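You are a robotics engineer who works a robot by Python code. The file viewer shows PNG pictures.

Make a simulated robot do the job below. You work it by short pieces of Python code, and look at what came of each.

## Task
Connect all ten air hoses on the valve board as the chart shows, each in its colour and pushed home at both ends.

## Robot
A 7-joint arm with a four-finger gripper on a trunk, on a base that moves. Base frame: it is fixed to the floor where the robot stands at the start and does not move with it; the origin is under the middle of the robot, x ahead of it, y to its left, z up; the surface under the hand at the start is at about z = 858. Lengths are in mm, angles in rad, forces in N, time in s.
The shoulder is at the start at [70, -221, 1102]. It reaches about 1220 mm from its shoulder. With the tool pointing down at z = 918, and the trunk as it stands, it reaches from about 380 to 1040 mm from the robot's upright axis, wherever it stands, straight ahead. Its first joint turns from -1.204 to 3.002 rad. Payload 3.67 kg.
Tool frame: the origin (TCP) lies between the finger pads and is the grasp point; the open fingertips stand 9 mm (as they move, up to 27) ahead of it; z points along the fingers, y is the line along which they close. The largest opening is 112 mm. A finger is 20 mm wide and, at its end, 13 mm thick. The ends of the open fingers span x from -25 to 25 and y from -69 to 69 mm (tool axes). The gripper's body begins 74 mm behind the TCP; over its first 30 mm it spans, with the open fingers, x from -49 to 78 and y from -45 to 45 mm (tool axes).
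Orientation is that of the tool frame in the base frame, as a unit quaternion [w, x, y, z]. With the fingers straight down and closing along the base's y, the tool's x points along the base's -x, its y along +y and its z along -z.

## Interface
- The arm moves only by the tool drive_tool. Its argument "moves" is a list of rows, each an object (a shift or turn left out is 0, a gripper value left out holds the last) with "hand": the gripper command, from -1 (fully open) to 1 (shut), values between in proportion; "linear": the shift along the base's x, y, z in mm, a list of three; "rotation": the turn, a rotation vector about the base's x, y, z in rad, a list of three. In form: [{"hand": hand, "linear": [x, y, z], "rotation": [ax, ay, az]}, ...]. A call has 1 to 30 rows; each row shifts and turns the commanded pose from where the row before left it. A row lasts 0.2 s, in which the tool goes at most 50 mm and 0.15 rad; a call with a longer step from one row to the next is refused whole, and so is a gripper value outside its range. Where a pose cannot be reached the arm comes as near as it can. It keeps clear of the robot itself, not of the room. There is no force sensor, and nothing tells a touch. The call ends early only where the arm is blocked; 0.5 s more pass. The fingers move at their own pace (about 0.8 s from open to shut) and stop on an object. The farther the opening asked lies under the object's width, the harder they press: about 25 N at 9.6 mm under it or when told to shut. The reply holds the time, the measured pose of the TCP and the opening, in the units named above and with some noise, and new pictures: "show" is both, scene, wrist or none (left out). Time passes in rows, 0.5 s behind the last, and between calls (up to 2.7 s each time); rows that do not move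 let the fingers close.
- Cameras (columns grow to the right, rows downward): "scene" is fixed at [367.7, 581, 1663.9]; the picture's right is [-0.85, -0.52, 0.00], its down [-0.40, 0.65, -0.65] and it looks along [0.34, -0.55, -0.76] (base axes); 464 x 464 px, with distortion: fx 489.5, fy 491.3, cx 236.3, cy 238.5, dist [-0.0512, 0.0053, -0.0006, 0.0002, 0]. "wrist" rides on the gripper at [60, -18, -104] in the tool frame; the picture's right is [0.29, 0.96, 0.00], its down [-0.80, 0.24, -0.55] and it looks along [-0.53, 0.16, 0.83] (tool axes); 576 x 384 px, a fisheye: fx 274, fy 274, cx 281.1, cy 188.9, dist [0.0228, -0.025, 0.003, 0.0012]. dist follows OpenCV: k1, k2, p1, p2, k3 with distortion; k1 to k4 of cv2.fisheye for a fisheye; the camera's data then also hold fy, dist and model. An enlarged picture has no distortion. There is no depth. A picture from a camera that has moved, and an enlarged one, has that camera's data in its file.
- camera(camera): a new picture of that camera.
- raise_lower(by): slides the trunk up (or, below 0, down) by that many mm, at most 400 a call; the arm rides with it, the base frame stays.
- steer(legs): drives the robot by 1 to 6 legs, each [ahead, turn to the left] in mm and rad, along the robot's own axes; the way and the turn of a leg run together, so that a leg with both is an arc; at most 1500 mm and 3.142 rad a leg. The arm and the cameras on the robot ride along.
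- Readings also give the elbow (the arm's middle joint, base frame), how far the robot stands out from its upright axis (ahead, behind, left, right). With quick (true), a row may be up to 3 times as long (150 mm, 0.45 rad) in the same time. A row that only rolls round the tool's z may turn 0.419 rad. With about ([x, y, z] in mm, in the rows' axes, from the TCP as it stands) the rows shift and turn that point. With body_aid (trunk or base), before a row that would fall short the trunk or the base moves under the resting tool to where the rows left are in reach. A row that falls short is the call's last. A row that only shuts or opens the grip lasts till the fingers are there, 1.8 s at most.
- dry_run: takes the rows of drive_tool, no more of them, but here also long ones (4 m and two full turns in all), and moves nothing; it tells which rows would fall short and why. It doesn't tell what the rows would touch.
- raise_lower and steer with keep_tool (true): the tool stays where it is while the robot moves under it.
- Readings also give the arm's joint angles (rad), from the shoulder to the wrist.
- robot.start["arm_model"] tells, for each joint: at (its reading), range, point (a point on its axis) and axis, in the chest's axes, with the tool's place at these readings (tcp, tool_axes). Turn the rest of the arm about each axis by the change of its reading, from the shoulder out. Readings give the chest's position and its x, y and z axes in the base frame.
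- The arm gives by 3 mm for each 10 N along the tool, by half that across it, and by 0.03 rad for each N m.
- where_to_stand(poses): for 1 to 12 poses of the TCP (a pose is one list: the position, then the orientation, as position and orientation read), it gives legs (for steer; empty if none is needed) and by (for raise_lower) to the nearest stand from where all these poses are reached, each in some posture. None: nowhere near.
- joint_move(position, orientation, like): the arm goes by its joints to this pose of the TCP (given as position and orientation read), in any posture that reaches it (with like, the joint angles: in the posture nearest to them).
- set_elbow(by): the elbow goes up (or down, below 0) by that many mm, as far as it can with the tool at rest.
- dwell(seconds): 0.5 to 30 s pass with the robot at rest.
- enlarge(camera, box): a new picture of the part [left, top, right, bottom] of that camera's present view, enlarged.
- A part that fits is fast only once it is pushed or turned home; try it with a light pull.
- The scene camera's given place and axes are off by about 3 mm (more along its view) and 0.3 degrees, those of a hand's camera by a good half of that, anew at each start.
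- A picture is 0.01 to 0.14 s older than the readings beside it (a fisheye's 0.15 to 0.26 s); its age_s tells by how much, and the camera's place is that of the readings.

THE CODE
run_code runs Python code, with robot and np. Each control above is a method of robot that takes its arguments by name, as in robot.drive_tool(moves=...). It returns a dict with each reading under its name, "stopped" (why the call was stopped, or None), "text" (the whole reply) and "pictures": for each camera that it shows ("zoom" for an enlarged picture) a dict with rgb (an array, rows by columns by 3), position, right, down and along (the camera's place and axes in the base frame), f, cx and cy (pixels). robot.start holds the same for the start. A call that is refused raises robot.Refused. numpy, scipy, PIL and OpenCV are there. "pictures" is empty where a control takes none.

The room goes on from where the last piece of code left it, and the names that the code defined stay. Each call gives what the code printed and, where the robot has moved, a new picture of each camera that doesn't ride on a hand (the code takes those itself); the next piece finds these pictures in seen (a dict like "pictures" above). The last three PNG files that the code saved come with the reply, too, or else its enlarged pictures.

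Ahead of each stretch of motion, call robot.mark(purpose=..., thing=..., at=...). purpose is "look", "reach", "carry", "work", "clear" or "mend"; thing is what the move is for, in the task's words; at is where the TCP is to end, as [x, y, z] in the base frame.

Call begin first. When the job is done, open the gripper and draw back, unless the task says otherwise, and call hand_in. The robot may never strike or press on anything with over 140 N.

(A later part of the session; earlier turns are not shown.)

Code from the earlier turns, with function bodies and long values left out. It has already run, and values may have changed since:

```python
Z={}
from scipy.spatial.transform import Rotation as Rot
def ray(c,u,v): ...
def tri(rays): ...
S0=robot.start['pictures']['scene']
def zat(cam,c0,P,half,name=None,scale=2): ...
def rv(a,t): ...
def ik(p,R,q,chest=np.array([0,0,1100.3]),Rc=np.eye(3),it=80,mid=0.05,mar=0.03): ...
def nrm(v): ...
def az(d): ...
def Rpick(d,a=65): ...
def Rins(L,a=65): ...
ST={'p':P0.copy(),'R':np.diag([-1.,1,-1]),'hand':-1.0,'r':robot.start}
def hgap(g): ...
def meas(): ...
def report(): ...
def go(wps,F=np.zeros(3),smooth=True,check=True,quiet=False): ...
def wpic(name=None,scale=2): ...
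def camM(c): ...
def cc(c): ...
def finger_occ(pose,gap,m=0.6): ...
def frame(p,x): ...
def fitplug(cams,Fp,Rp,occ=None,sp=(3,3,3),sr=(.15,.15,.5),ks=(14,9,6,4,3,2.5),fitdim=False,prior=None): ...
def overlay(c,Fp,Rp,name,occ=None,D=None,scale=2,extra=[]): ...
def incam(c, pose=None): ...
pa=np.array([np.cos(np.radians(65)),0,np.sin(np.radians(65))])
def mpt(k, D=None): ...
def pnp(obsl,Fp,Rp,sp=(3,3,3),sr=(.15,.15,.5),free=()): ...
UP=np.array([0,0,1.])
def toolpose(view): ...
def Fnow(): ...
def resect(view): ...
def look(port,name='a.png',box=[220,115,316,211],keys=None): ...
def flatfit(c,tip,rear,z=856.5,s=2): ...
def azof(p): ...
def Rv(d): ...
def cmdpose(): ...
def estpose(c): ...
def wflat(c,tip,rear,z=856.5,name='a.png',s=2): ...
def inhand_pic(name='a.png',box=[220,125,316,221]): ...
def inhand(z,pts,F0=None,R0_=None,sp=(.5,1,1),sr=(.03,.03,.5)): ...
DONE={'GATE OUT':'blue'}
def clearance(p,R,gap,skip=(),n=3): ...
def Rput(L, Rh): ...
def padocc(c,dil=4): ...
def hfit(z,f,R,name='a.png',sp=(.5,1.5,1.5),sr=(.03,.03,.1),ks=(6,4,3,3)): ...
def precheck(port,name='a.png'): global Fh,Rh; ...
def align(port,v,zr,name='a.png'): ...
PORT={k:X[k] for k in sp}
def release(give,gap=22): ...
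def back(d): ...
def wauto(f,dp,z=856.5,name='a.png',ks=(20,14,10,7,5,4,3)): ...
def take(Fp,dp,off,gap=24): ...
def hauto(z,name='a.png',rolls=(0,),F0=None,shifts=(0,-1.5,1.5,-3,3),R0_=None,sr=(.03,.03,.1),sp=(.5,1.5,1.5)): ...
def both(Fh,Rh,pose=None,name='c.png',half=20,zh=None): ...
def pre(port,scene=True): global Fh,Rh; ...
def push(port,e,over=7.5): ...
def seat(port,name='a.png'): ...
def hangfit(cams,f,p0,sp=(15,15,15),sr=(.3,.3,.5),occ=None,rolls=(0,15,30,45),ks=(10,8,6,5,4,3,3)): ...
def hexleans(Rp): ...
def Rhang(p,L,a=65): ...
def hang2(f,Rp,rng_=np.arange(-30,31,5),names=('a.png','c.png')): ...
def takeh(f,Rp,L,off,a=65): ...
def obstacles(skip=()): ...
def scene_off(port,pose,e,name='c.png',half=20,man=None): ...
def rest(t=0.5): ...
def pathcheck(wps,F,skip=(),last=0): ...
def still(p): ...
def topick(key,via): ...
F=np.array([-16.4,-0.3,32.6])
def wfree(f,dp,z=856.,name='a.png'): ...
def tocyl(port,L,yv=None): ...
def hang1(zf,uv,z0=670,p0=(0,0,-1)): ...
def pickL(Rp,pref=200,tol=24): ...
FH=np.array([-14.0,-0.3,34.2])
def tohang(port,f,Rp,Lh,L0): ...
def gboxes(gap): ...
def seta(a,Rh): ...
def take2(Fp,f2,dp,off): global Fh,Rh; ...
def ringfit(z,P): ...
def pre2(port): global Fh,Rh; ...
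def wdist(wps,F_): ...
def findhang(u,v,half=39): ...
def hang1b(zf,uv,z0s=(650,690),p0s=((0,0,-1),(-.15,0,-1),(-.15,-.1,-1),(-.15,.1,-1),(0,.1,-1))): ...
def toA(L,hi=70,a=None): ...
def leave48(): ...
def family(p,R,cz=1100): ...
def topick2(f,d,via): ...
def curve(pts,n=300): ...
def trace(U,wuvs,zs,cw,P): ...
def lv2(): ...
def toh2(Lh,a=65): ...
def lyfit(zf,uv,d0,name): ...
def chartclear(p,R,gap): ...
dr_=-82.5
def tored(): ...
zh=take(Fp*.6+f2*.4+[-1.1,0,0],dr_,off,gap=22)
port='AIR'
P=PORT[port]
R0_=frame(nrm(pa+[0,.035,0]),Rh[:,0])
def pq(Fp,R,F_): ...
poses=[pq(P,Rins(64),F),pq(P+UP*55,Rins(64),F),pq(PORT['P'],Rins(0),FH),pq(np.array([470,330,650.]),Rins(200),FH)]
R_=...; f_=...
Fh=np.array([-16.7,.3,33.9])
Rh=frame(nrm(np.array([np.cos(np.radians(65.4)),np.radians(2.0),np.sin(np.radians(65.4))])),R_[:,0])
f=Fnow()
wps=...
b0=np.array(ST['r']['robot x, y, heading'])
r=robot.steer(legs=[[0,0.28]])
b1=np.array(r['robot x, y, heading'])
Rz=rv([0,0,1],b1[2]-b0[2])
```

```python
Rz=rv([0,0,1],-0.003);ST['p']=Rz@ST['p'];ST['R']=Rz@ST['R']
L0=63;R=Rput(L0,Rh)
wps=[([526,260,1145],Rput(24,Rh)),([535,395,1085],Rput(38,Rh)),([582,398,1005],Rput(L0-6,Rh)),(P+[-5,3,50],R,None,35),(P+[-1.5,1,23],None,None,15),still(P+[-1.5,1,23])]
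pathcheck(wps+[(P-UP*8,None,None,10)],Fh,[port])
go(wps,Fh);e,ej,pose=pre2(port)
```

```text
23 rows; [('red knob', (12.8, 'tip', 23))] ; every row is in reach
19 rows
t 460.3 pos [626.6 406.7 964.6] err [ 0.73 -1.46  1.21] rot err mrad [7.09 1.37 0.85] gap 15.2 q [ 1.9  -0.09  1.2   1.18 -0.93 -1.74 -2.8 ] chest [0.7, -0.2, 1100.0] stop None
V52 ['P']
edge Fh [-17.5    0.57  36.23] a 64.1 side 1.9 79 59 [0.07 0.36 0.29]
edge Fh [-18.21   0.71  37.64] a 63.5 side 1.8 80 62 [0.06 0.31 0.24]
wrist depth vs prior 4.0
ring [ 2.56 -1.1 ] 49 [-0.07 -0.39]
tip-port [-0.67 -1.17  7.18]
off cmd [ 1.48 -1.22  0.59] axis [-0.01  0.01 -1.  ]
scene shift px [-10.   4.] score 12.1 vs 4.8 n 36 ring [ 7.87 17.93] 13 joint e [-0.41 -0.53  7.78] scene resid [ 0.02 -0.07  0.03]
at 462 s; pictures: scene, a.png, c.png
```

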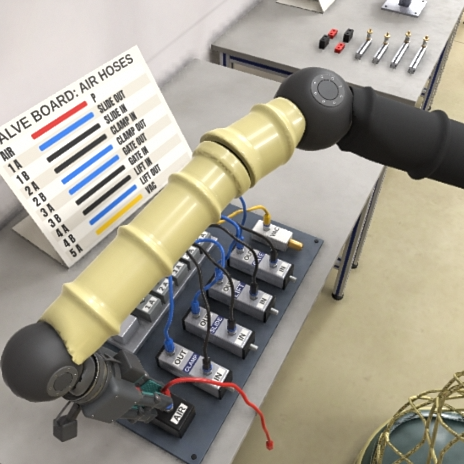

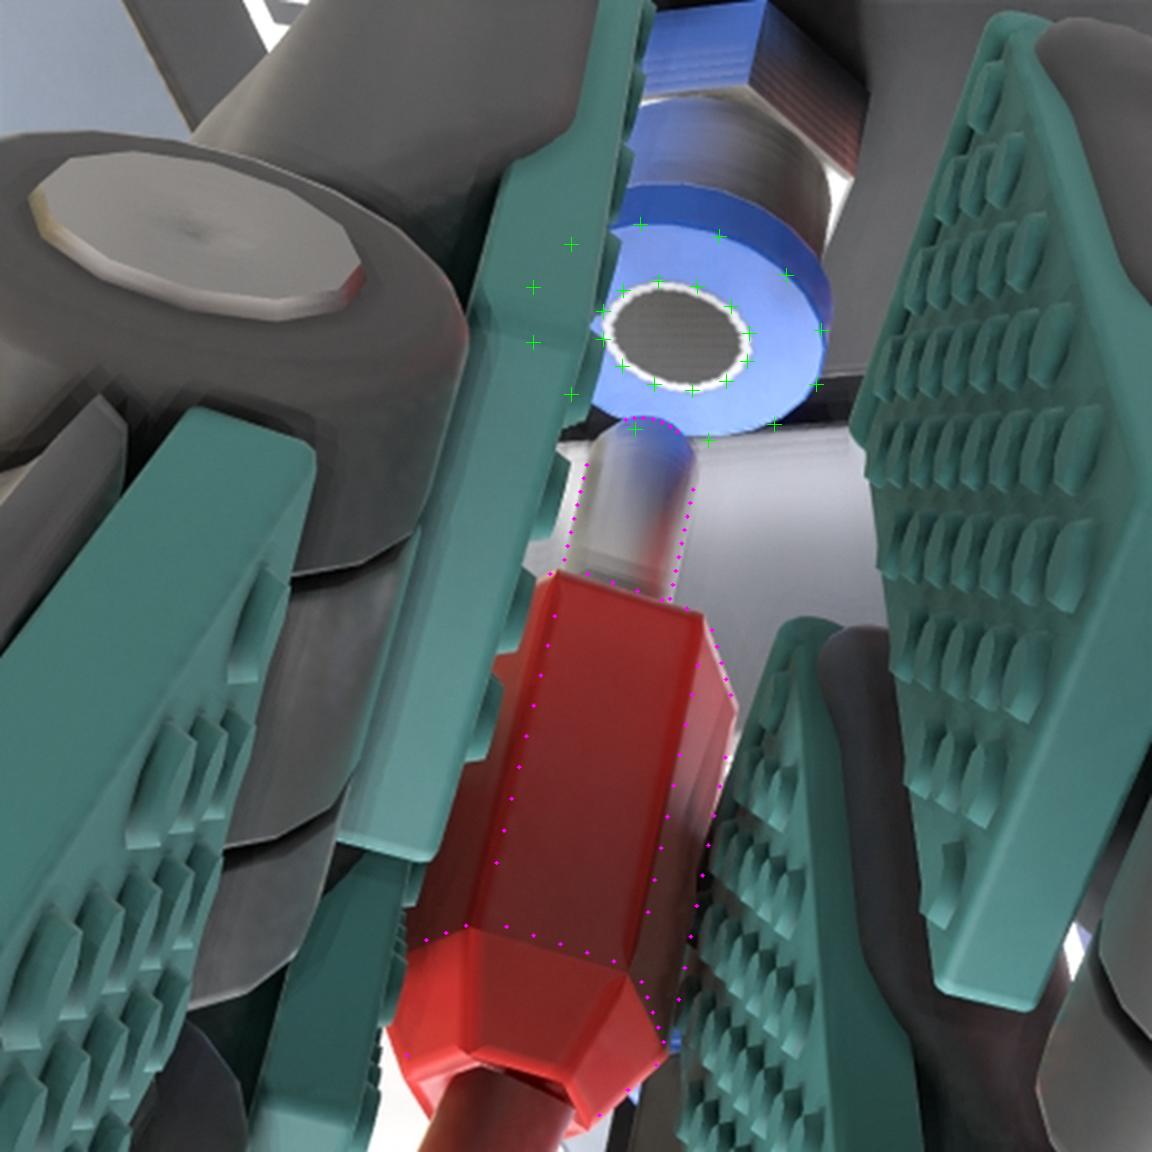

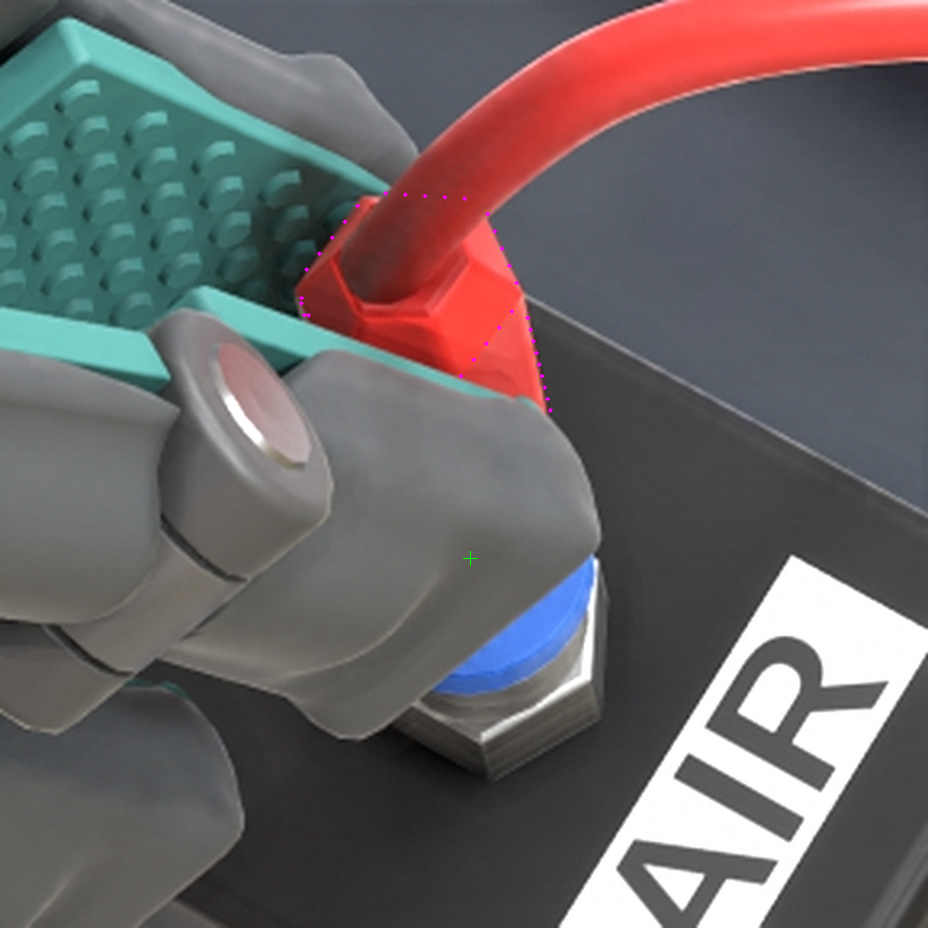

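```python
za=cc(Z['air']);uvp,nn,dr=ringfit(za,P);o,dp_=ray(za,*uvp);dP=o+dp_*((P-o)@dp_)-P;print('ring offset',dP,nn)
assert np.linalg.norm(dP)<0.6
Fh=Fh+pose[1].T@(ej-e); push(port,ej); give=seat(port)
findhang(270,432,31)
```

```text
ring offset [ 0.    0.04 -0.01] 74
11 rows
t 464.4 pos [627.4 408.2 940.8] err [ 1.12 -0.49  7.4 ] rot err mrad [-5.42  5.28 -1.92] gap 15.2 q [ 1.86 -0.09  1.2   1.17 -0.95 -1.74 -2.8 ] chest [-0.4, -1.5, 1102.0] stop None
edge Fh [-17.83   0.31  36.92] a 63.5 side 0.5 70 51 [0.07 0.33 0.27]
give [ 1.69 -0.67  7.02] port in tool [-17.38   0.35  34.49] gap by ray -0.95 Fh [-16.88   0.42  35.05] true [-16.99   0.14  35.37]
at 464 s; pictures: scene, a.png, c.png
```

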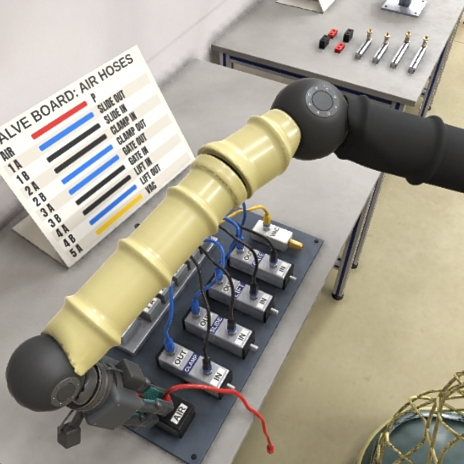

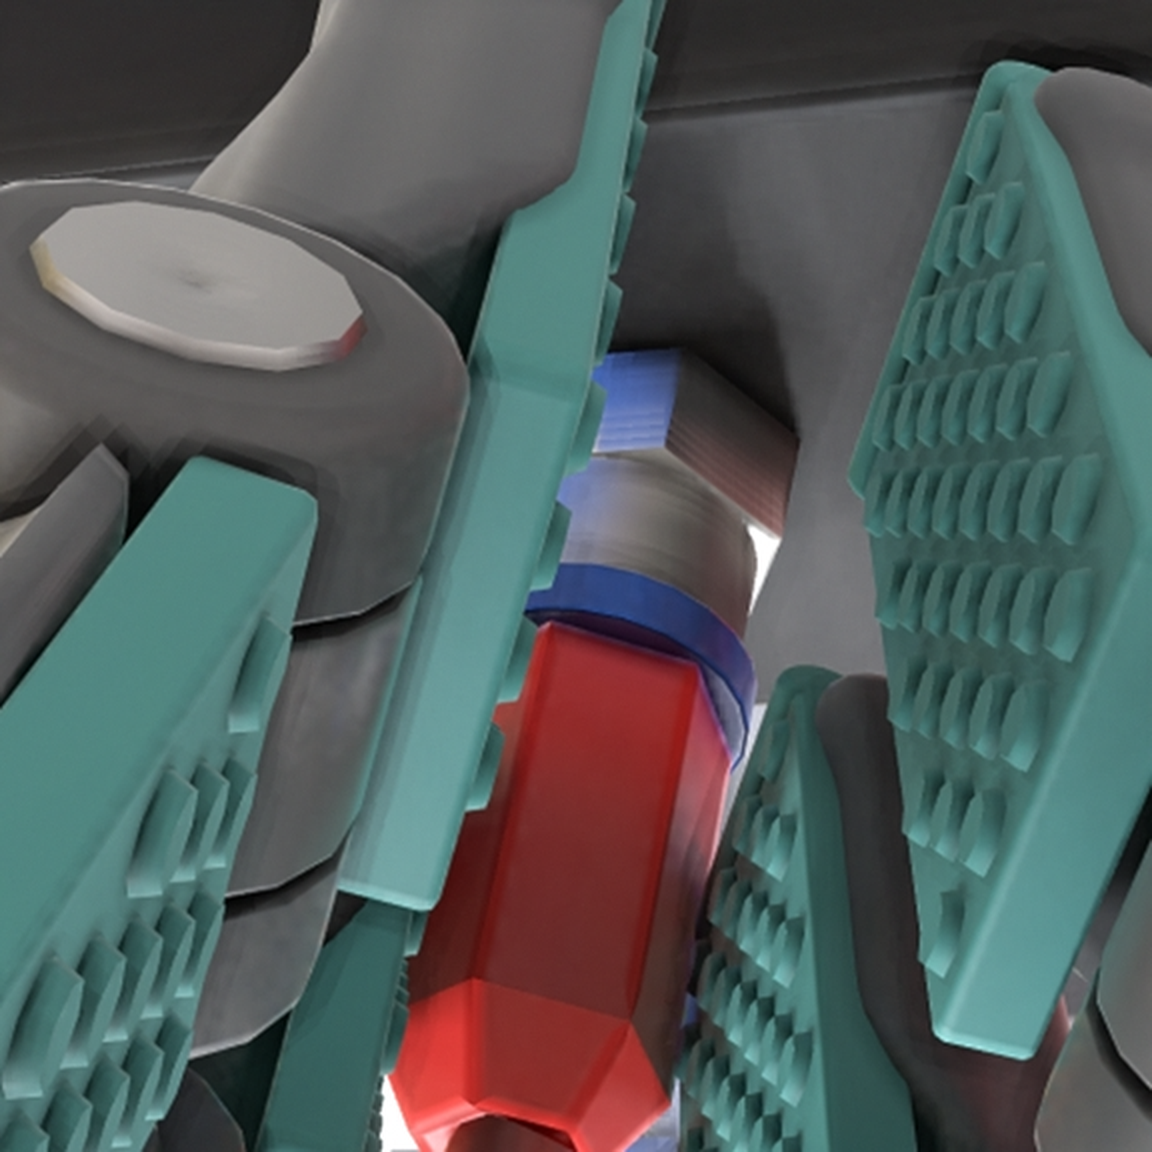

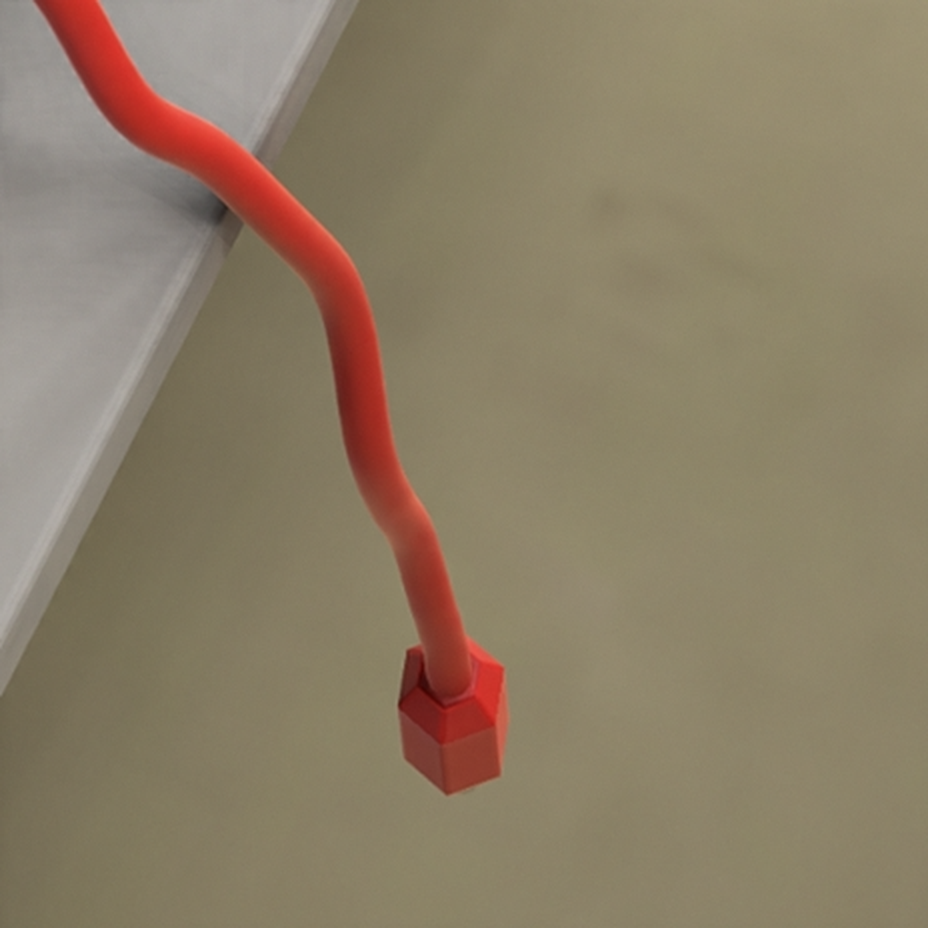

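```python
DONE[port]='red'
fh_,Rh_=hang1b(Z['f'],(456,750),z0s=(650,690),p0s=((0,0,-1),(-.1,0,-1),(-.1,-.1,-1),(-.1,.1,-1)))
Lh=pickL(Rh_,200,31);print(Lh)
Fsave=Fh.copy();Fh=FH.copy()
def toh3(Lh,a=65):
    f=fh_;L1=Lh-360;prep=f+az(Lh)*34+UP*18
    return [(back(44),None,None,22),([600,405,1015],Rins(L0-28,80),hgap(30)),([500,370,1020],Rins(L0+(L1-L0)*.42,88)),([f[0]-62,f[1]+25,915],Rins(L0+(L1-L0)*.7,88),hgap(38)),([f[0]-58,f[1]+8,f[2]+100],Rins(L0+(L1-L0)*.92,82)),(prep,Rhang(Rh_[:,2],Lh,a),None,42),still(prep)]
for L_ in (Lh,Lh-60):
    wps=toh3(L_,65);pathcheck(wps+[(fh_+[2,5,10],None,None,20)],FH,[port])
Fh=Fsave
```

```text
[466.34 283.78 658.41] [-0.08 -0.04 -1.  ] 78 75 [(21, 'v'), (51, 'f'), (81, 'v'), (111, 'f'), (141, 'v'), (171, 'f'), (201, 'v'), (231, 'f'), (261, 'v'), (291, 'f'), (321, 'v'), (351, 'f')]
201
39 rows; [('red knob', (14.5, 'tip', 1)), ('edge', (30.9, 'body', 39))] ; every row is in reach
46 rows; [('edge', (6.8, 'wrist', 46)), ('red knob', (14.5, 'tip', 1))] ; every row is in reach
at 464 s; pictures: scene, c.png
```

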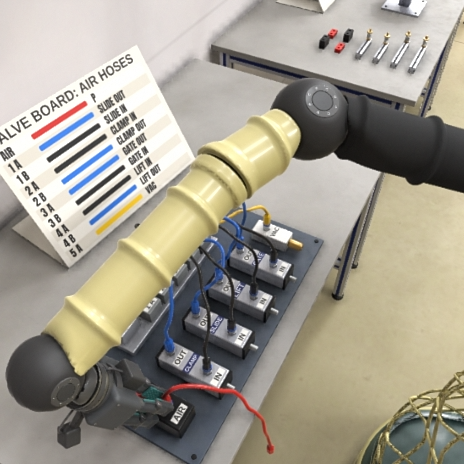

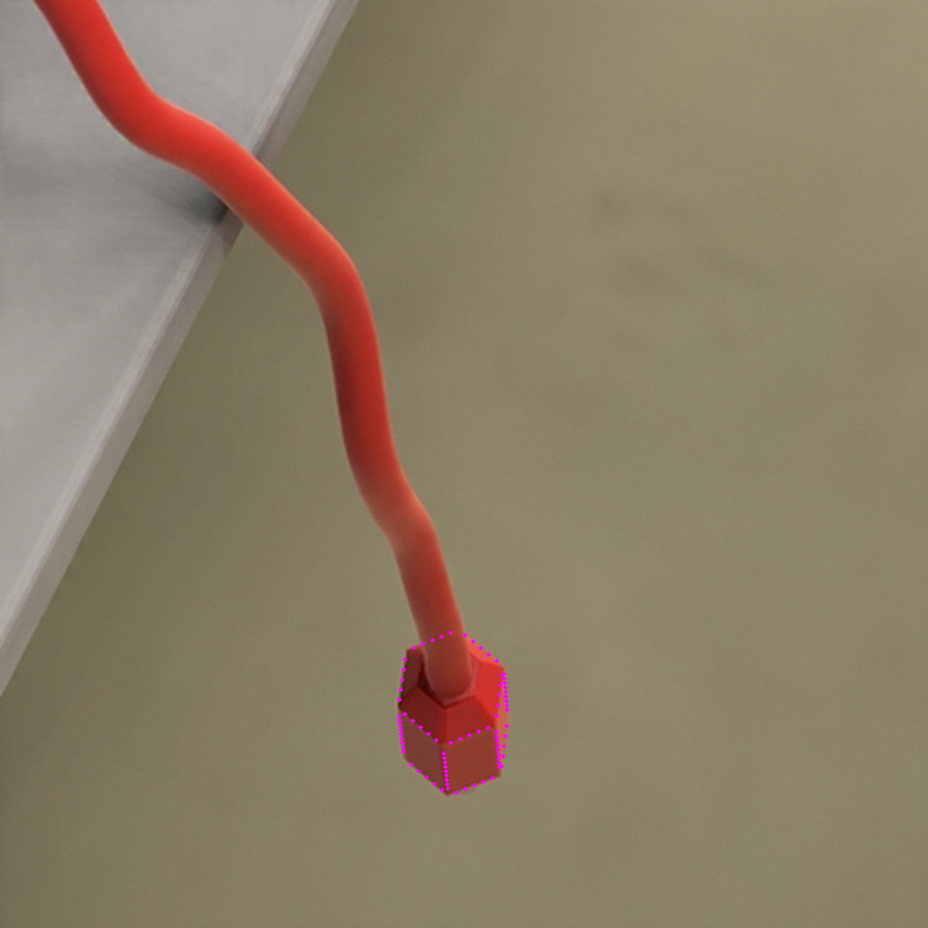

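```python
robot.mark(purpose='clear',thing='red hose at AIR',at=(ST['p']-ST['R'][:,2]*44).tolist())
release(7.3,21.5);Fh=FH.copy();wps=toh3(Lh,65)
robot.mark(purpose='reach',thing='free end of the red hose',at=(fh_-Rhang(Rh_[:,2],Lh)@FH).tolist())
go(wps,FH);fh_,Rh_,off=hang2(fh_,Rh_)
for a in (65,68): pathcheck([(fh_,Rhang(Rh_[:,2],Lh,a),None,20)],FH)
```

```text
t 465.6 pos [628.4 407.9 939.9] err [ 2.12 -0.79  0.7 ] rot err mrad [ 7.37  3.86 -1.4 ] gap 21.6 q [ 1.86 -0.09  1.2   1.18 -0.95 -1.72 -2.8 ] chest [-0.0, -1.0, 1102.0] stop None
37 rows
t 475.1 pos [411.4 263.1 704.5] err [ 0.21 -0.21  0.72] rot err mrad [-0.73  2.95 -1.45] gap 37.3 q [ 2.04 -0.18  0.78  2.2  -2.03 -0.85  2.44] chest [0.2, -0.6, 1102.2] stop None
F [464.46 287.96 670.41] axis [-0.32 -0.17 -0.93] ray miss [0.47 0.47] wrist only depth diff -2.6 121 87 [(17, 'v'), (49, 'f'), (79, 'v'), (108, 'f'), (136, 'v'), (165, 'f'), (197, 'v'), (229, 'f'), (259, 'v'), (288, 'f'), (316, 'v'), (345, 'f')]
5 rows; [('edge', (0.0, 'body', 5))] ; every row is in reach
5 rows; [('edge', (0.0, 'body', 4))] ; every row is in reach
at 475 s; pictures: scene, a.png, c.png
```

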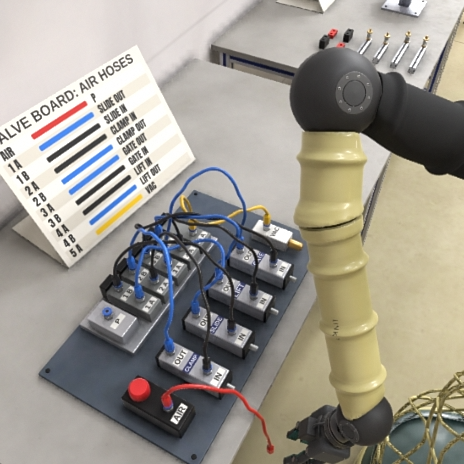

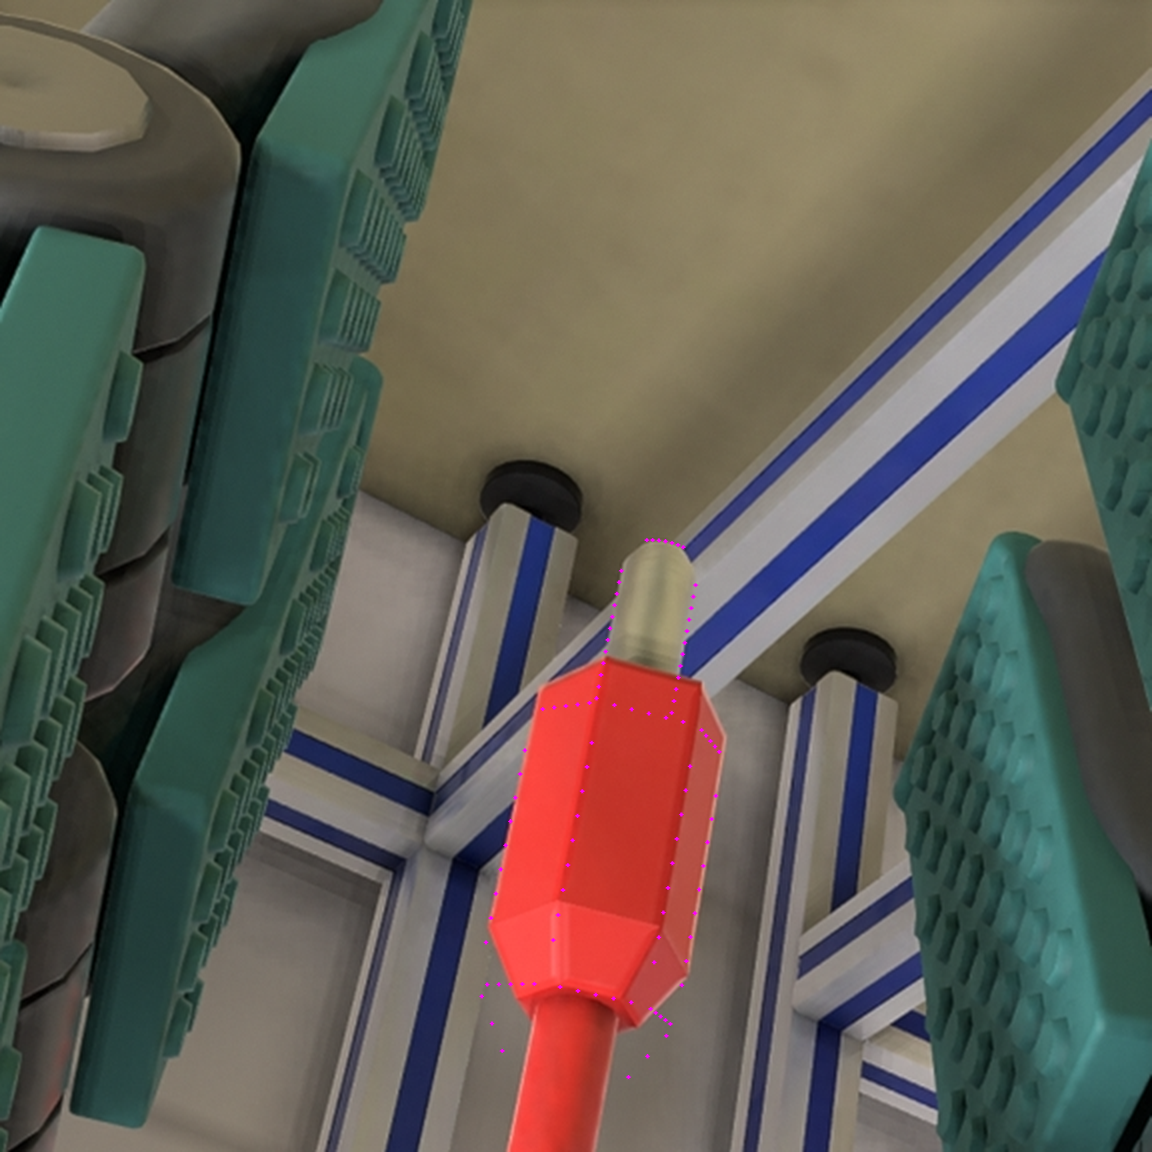

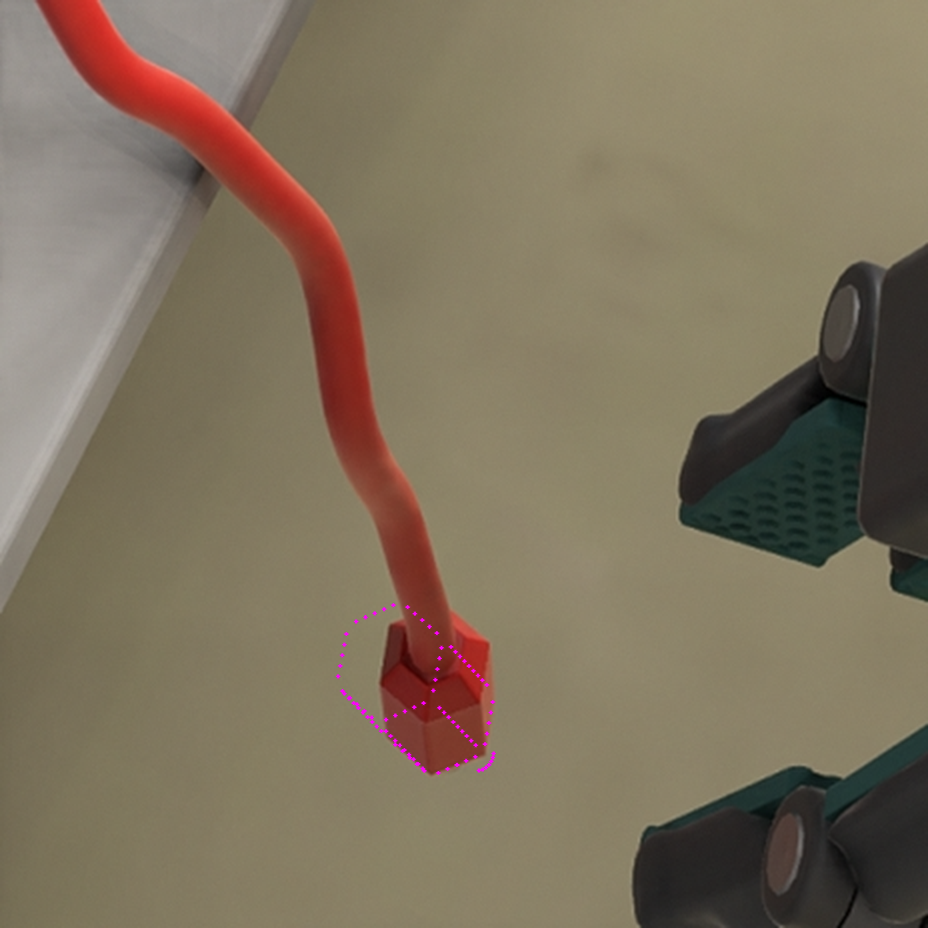

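```python
c=wpic();pose=estpose(c);cw=incam(c,pose)
f0,R0p=hang1b(Z['f'],(456,750),z0s=(665,),p0s=((-.08,-.04,-1),))
zs=cc(zat('scene',S0,f0,30));f1,R1,info=fitplug([zs],f0,R0p,None,sp=(3,3,3),sr=(.03,.03,.1),ks=(5,4,3,3));print(f1,R1[:,2],info['inl'])
d=nrm(f1-zs['position']);zw=incam(zat('wrist',cw,f1,60),pose);occ_=padocc(zw);b=None
for s_ in np.arange(-20,21,2):
    f2,R_,info=fitplug([zw],f1+d*s_,R1,occ_,sp=(2,2,2),sr=(.02,.02,.1),ks=(14,10,7,5,3))
    if b is None or info['inl']>b[2]['inl']: b=(f2,R_,info,s_)
print(b[0],b[1][:,2],b[2]['inl'],b[3])
dw=nrm(b[0]-zw['position']);q,er=tri([(zs['position'],d),(zw['position'],dw)]);q=zw['position']+dw*((q-zw['position'])@dw)
zs2=dict(zs);zs2['position']=zs['position']+(q-zs['position'])-d*((q-zs['position'])@d)
fh_,Rh_,info=fitplug([zw,zs2],q,b[1],None,sp=(3,3,3),sr=(.05,.05,.2),ks=(7,5,4,3,3));off=pose[0]-ST['p']
print(fh_,Rh_[:,2],er,(b[0]-q)@dw,info['n'],info['inl'],hexleans(Rh_));overlay(zw,fh_,Rh_,'a.png');overlay(zs2,fh_,Rh_,'c.png')
for a in (65,68): pathcheck([(fh_,Rhang(Rh_[:,2],Lh,a),None,20)],FH)
```

```text
[466.3  283.86 658.67] [-0.08 -0.04 -1.  ] 78 74 [(21, 'v'), (51, 'f'), (81, 'v'), (111, 'f'), (141, 'v'), (171, 'f'), (201, 'v'), (231, 'f'), (261, 'v'), (291, 'f'), (321, 'v'), (351, 'f')]
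[466.4  283.77 658.43] [-0.08 -0.04 -1.  ] 69
[464.9  288.24 668.02] [-0.06 -0.03 -1.  ] 77 -12
[464.58 288.1  668.2 ] [-0.06 -0.03 -1.  ] [0.7743806143907233, 0.7743806143907767] 0.7133894124304654 174 143 [(19, 'v'), (49, 'f'), (79, 'v'), (109, 'f'), (139, 'v'), (169, 'f'), (199, 'v'), (229, 'f'), (259, 'v'), (289, 'f'), (319, 'v'), (349, 'f')]
4 rows; [('edge', (36.8, 'body', 4))] ; every row is in reach
4 rows; [('edge', (29.8, 'body', 4))] ; every row is in reach
at 475 s; pictures: scene, a.png, c.png
```

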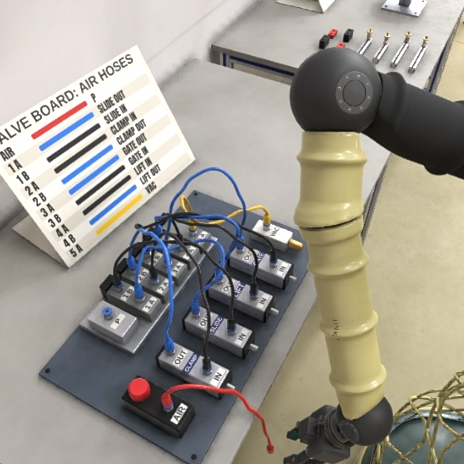

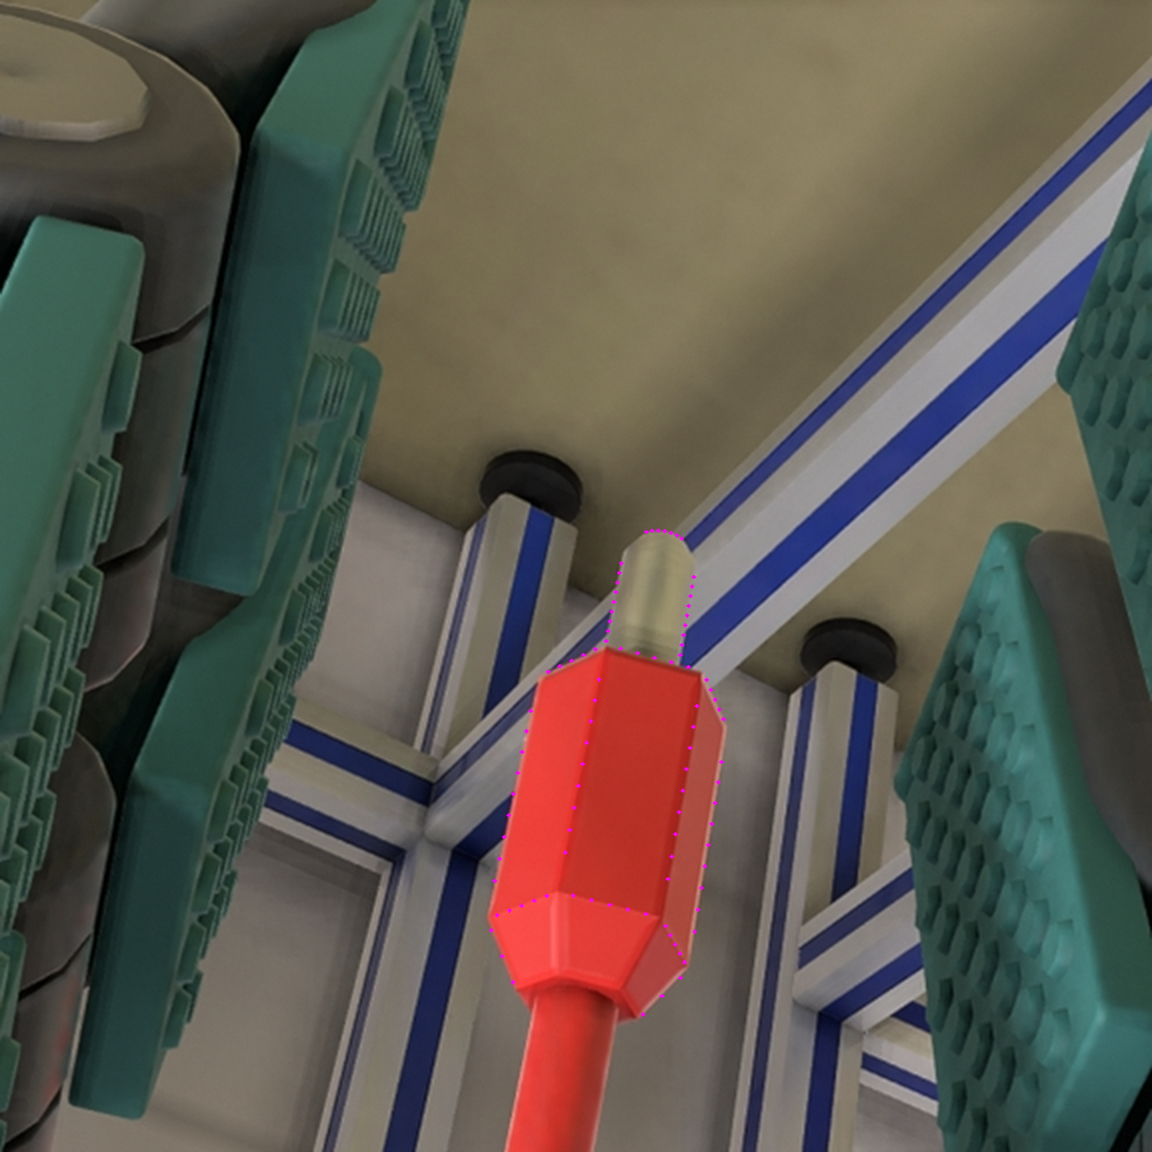

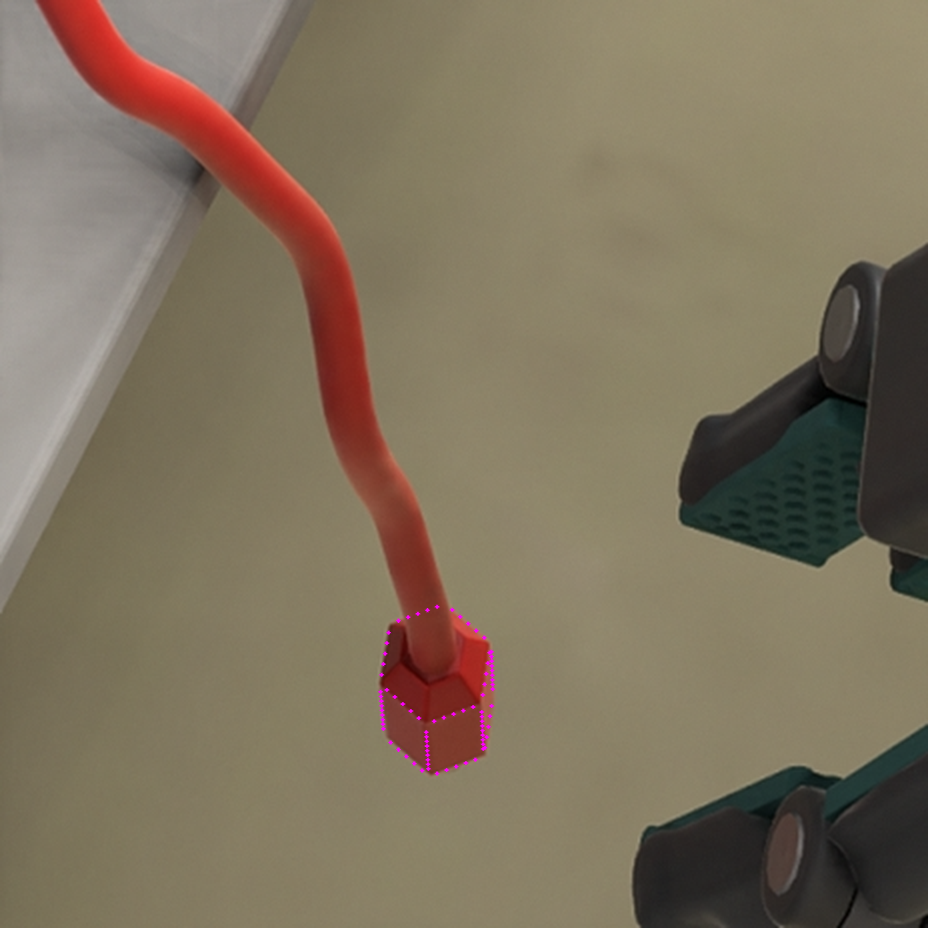

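```python
Fh,Rh=takeh(fh_,Rh_,199,off,a=67)
Fb=both(Fh,Rh);print(Fh,Fb)
Z['m']=zat('scene',S0,PORT['P']+UP*40+[-40,0,0],65,'b.png')
```

```text
6 rows
t 476.9 pos [443.4 280.4 694.7] err [ 2.05 -0.28 -1.26] rot err mrad [-8.54  4.93 -4.82] gap 25.8 q [ 2.03 -0.17  0.76  2.12 -1.96 -0.81  2.35] chest [0.5, -0.8, 1102.2] stop None
t 477.5 pos [443.9 280.  696.8] err [ 2.55 -0.68  0.84] rot err mrad [-8.87  4.88 -2.88] gap 15.3 q [ 2.03 -0.17  0.76  2.12 -1.96 -0.8   2.35] chest [0.5, -0.8, 1102.2] stop None
edge Fh [-14.29  -0.28  33.78] a 67.0 side -0.4 71 52 [0.27 0.11 0.24]
depth shift -1.4 score [ 9.  8.  8. 11. 11.  7. 12. 11. 11.  9.  7.  6.  6.  5.  4.  4.  4.  2.  4.  3.  4.] n 38
[-14.29  -0.28  33.78] [-13.64  -0.41  32.55]
at 478 s; pictures: scene, a.png, c.png, b.png
```

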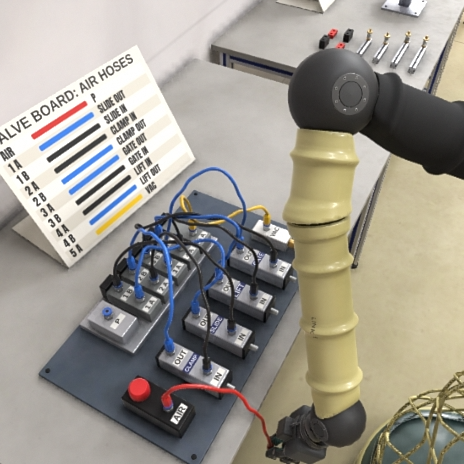

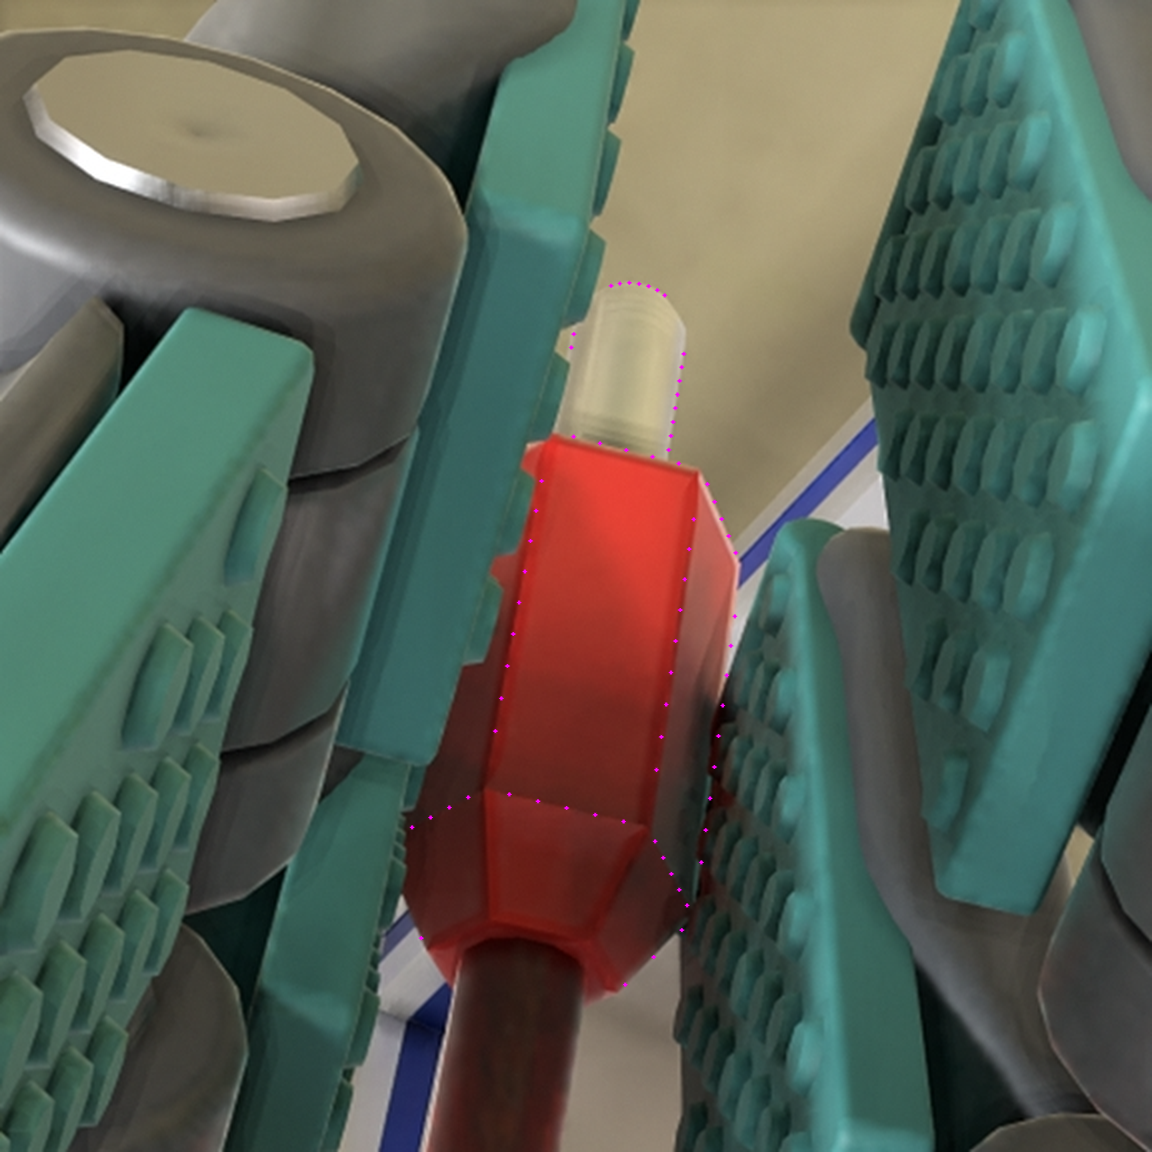

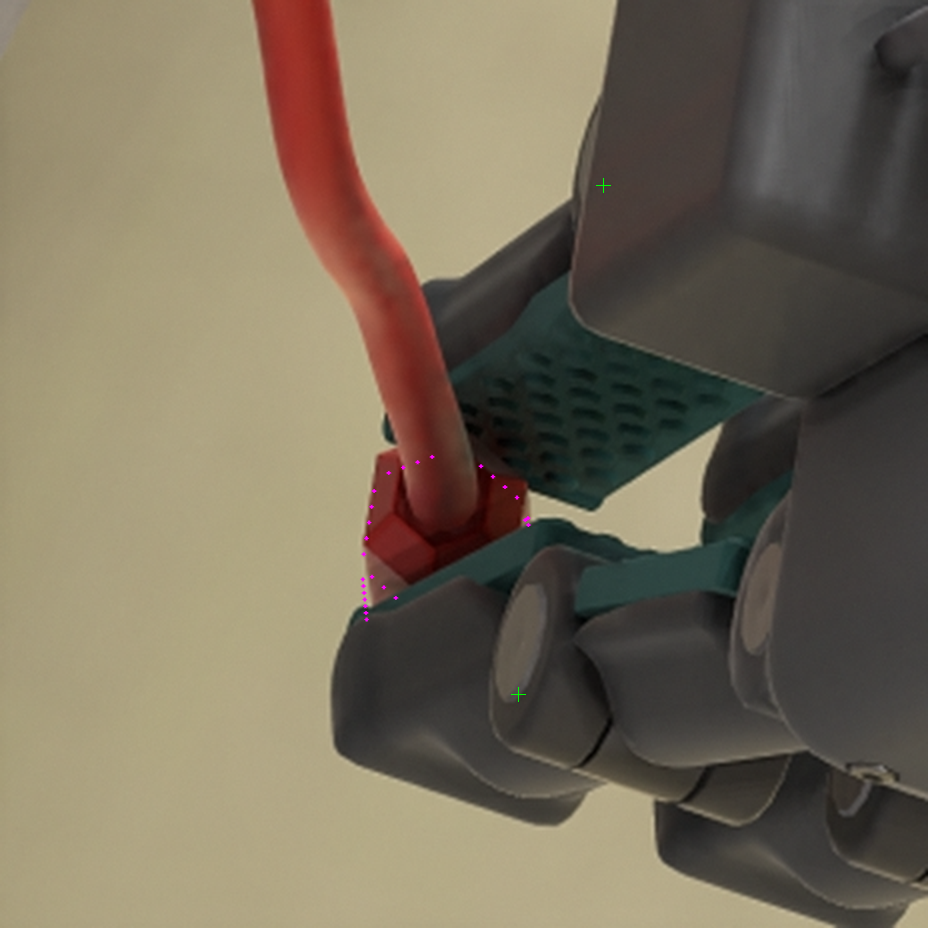

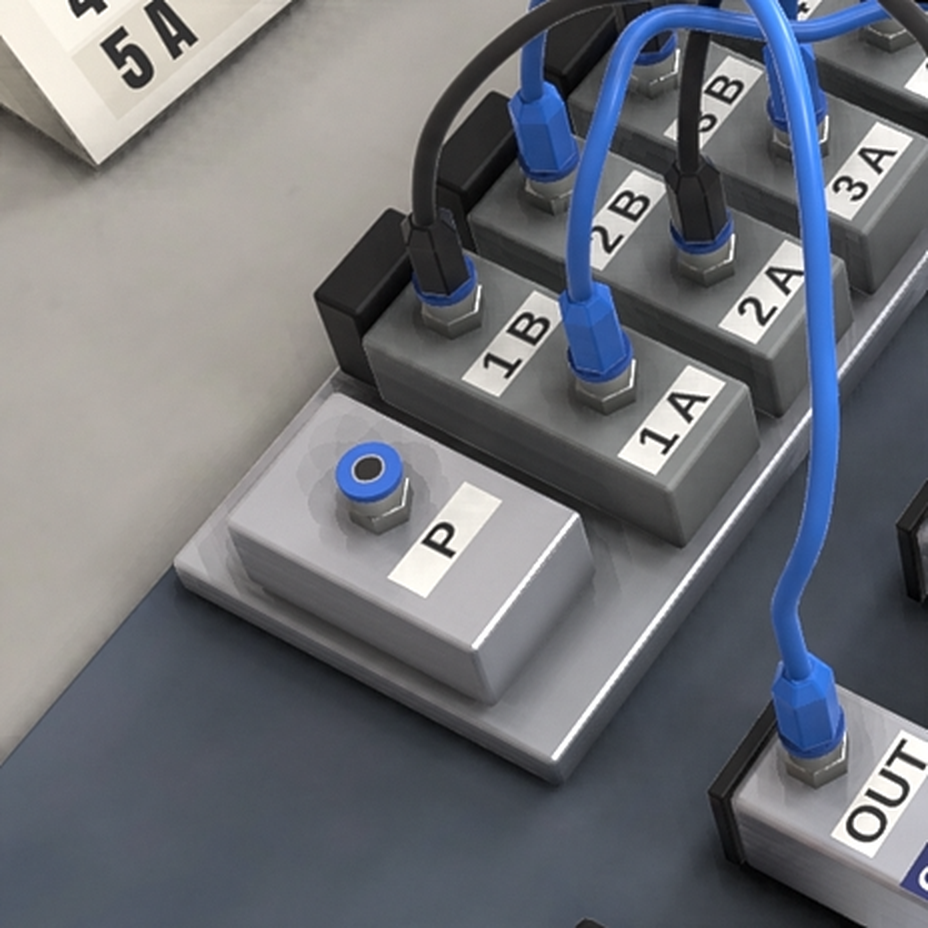

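```python
Fh=np.array([-14.2,-.3,33.7]);Rh=seta(67,Rh);port='P';P=PORT[port];f=Fnow();L=8;R=Rput(L,Rh)
print(clearance(P-R@Fh,R,22,[port]))
wps=[(f+[-18,0,70],Rins(-156,73),None,35),([450,305,905],Rins(-136,80)),([525,335,1075],Rins(-104,78)),([625,345,1098],Rins(-60,76)),([735,340,1075],Rins(-14,76)),(P+[-2,8,88],Rins(L,70)),(P+[-1,1.5,45],R,None,30),(P+[-1,1,23],None,None,18),still(P+[-1,1,23])]
pathcheck(wps+[(P-UP*8,None,None,10)],Fh,[port])
robot.mark(purpose='carry',thing='red hose to P',at=(P-R@Fh).tolist())
go(wps,Fh);e,ej,pose=pre2(port)
```

```text
[(('tip', 'solenoid'), 19.1), (('knuckle', '1B plug'), 25.5), (('tip', '1B'), 26.2)]
40 rows; [('solenoid', (22.3, 'tip', 40)), ('1B plug', (25.1, 'knuckle', 40)), ('1B', (29.3, 'tip', 40)), ('edge', (29.4, 'body', 2))] ; every row is in reach
36 rows
t 485.2 pos [830.3 308.2 968.9] err [ 1.94 -0.33  0.14] rot err mrad [ 6.09 -7.39 -1.81] gap 15.3 q [ 1.73  0.11  1.38  0.86 -1.03 -1.79 -2.23] chest [0.9, -0.6, 1103.0] stop None
V54 []
edge Fh [-14.24  -0.32  33.59] a 67.1 side -0.5 71 52 [0.29 0.12 0.27]
edge Fh [-14.26  -0.31  33.61] a 67.1 side -0.5 69 55 [0.28 0.1  0.26]
wrist depth vs prior -0.1
ring [-11.72   1.22] 31 [ 0.26 -0.31]
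tip-port [ 1.44 -0.87  7.35]
off cmd [ 2.17 -2.22 -0.81] axis [ 0.01  0.01 -1.  ]
scene shift px [ 4. 12.] score 12.1 vs 5.4 n 63 ring [1.29 1.95] 67 joint e [ 1.01 -0.89  6.88] scene resid [-0.01 -0.37  0.13]
at 485 s; pictures: scene, a.png, c.png
```

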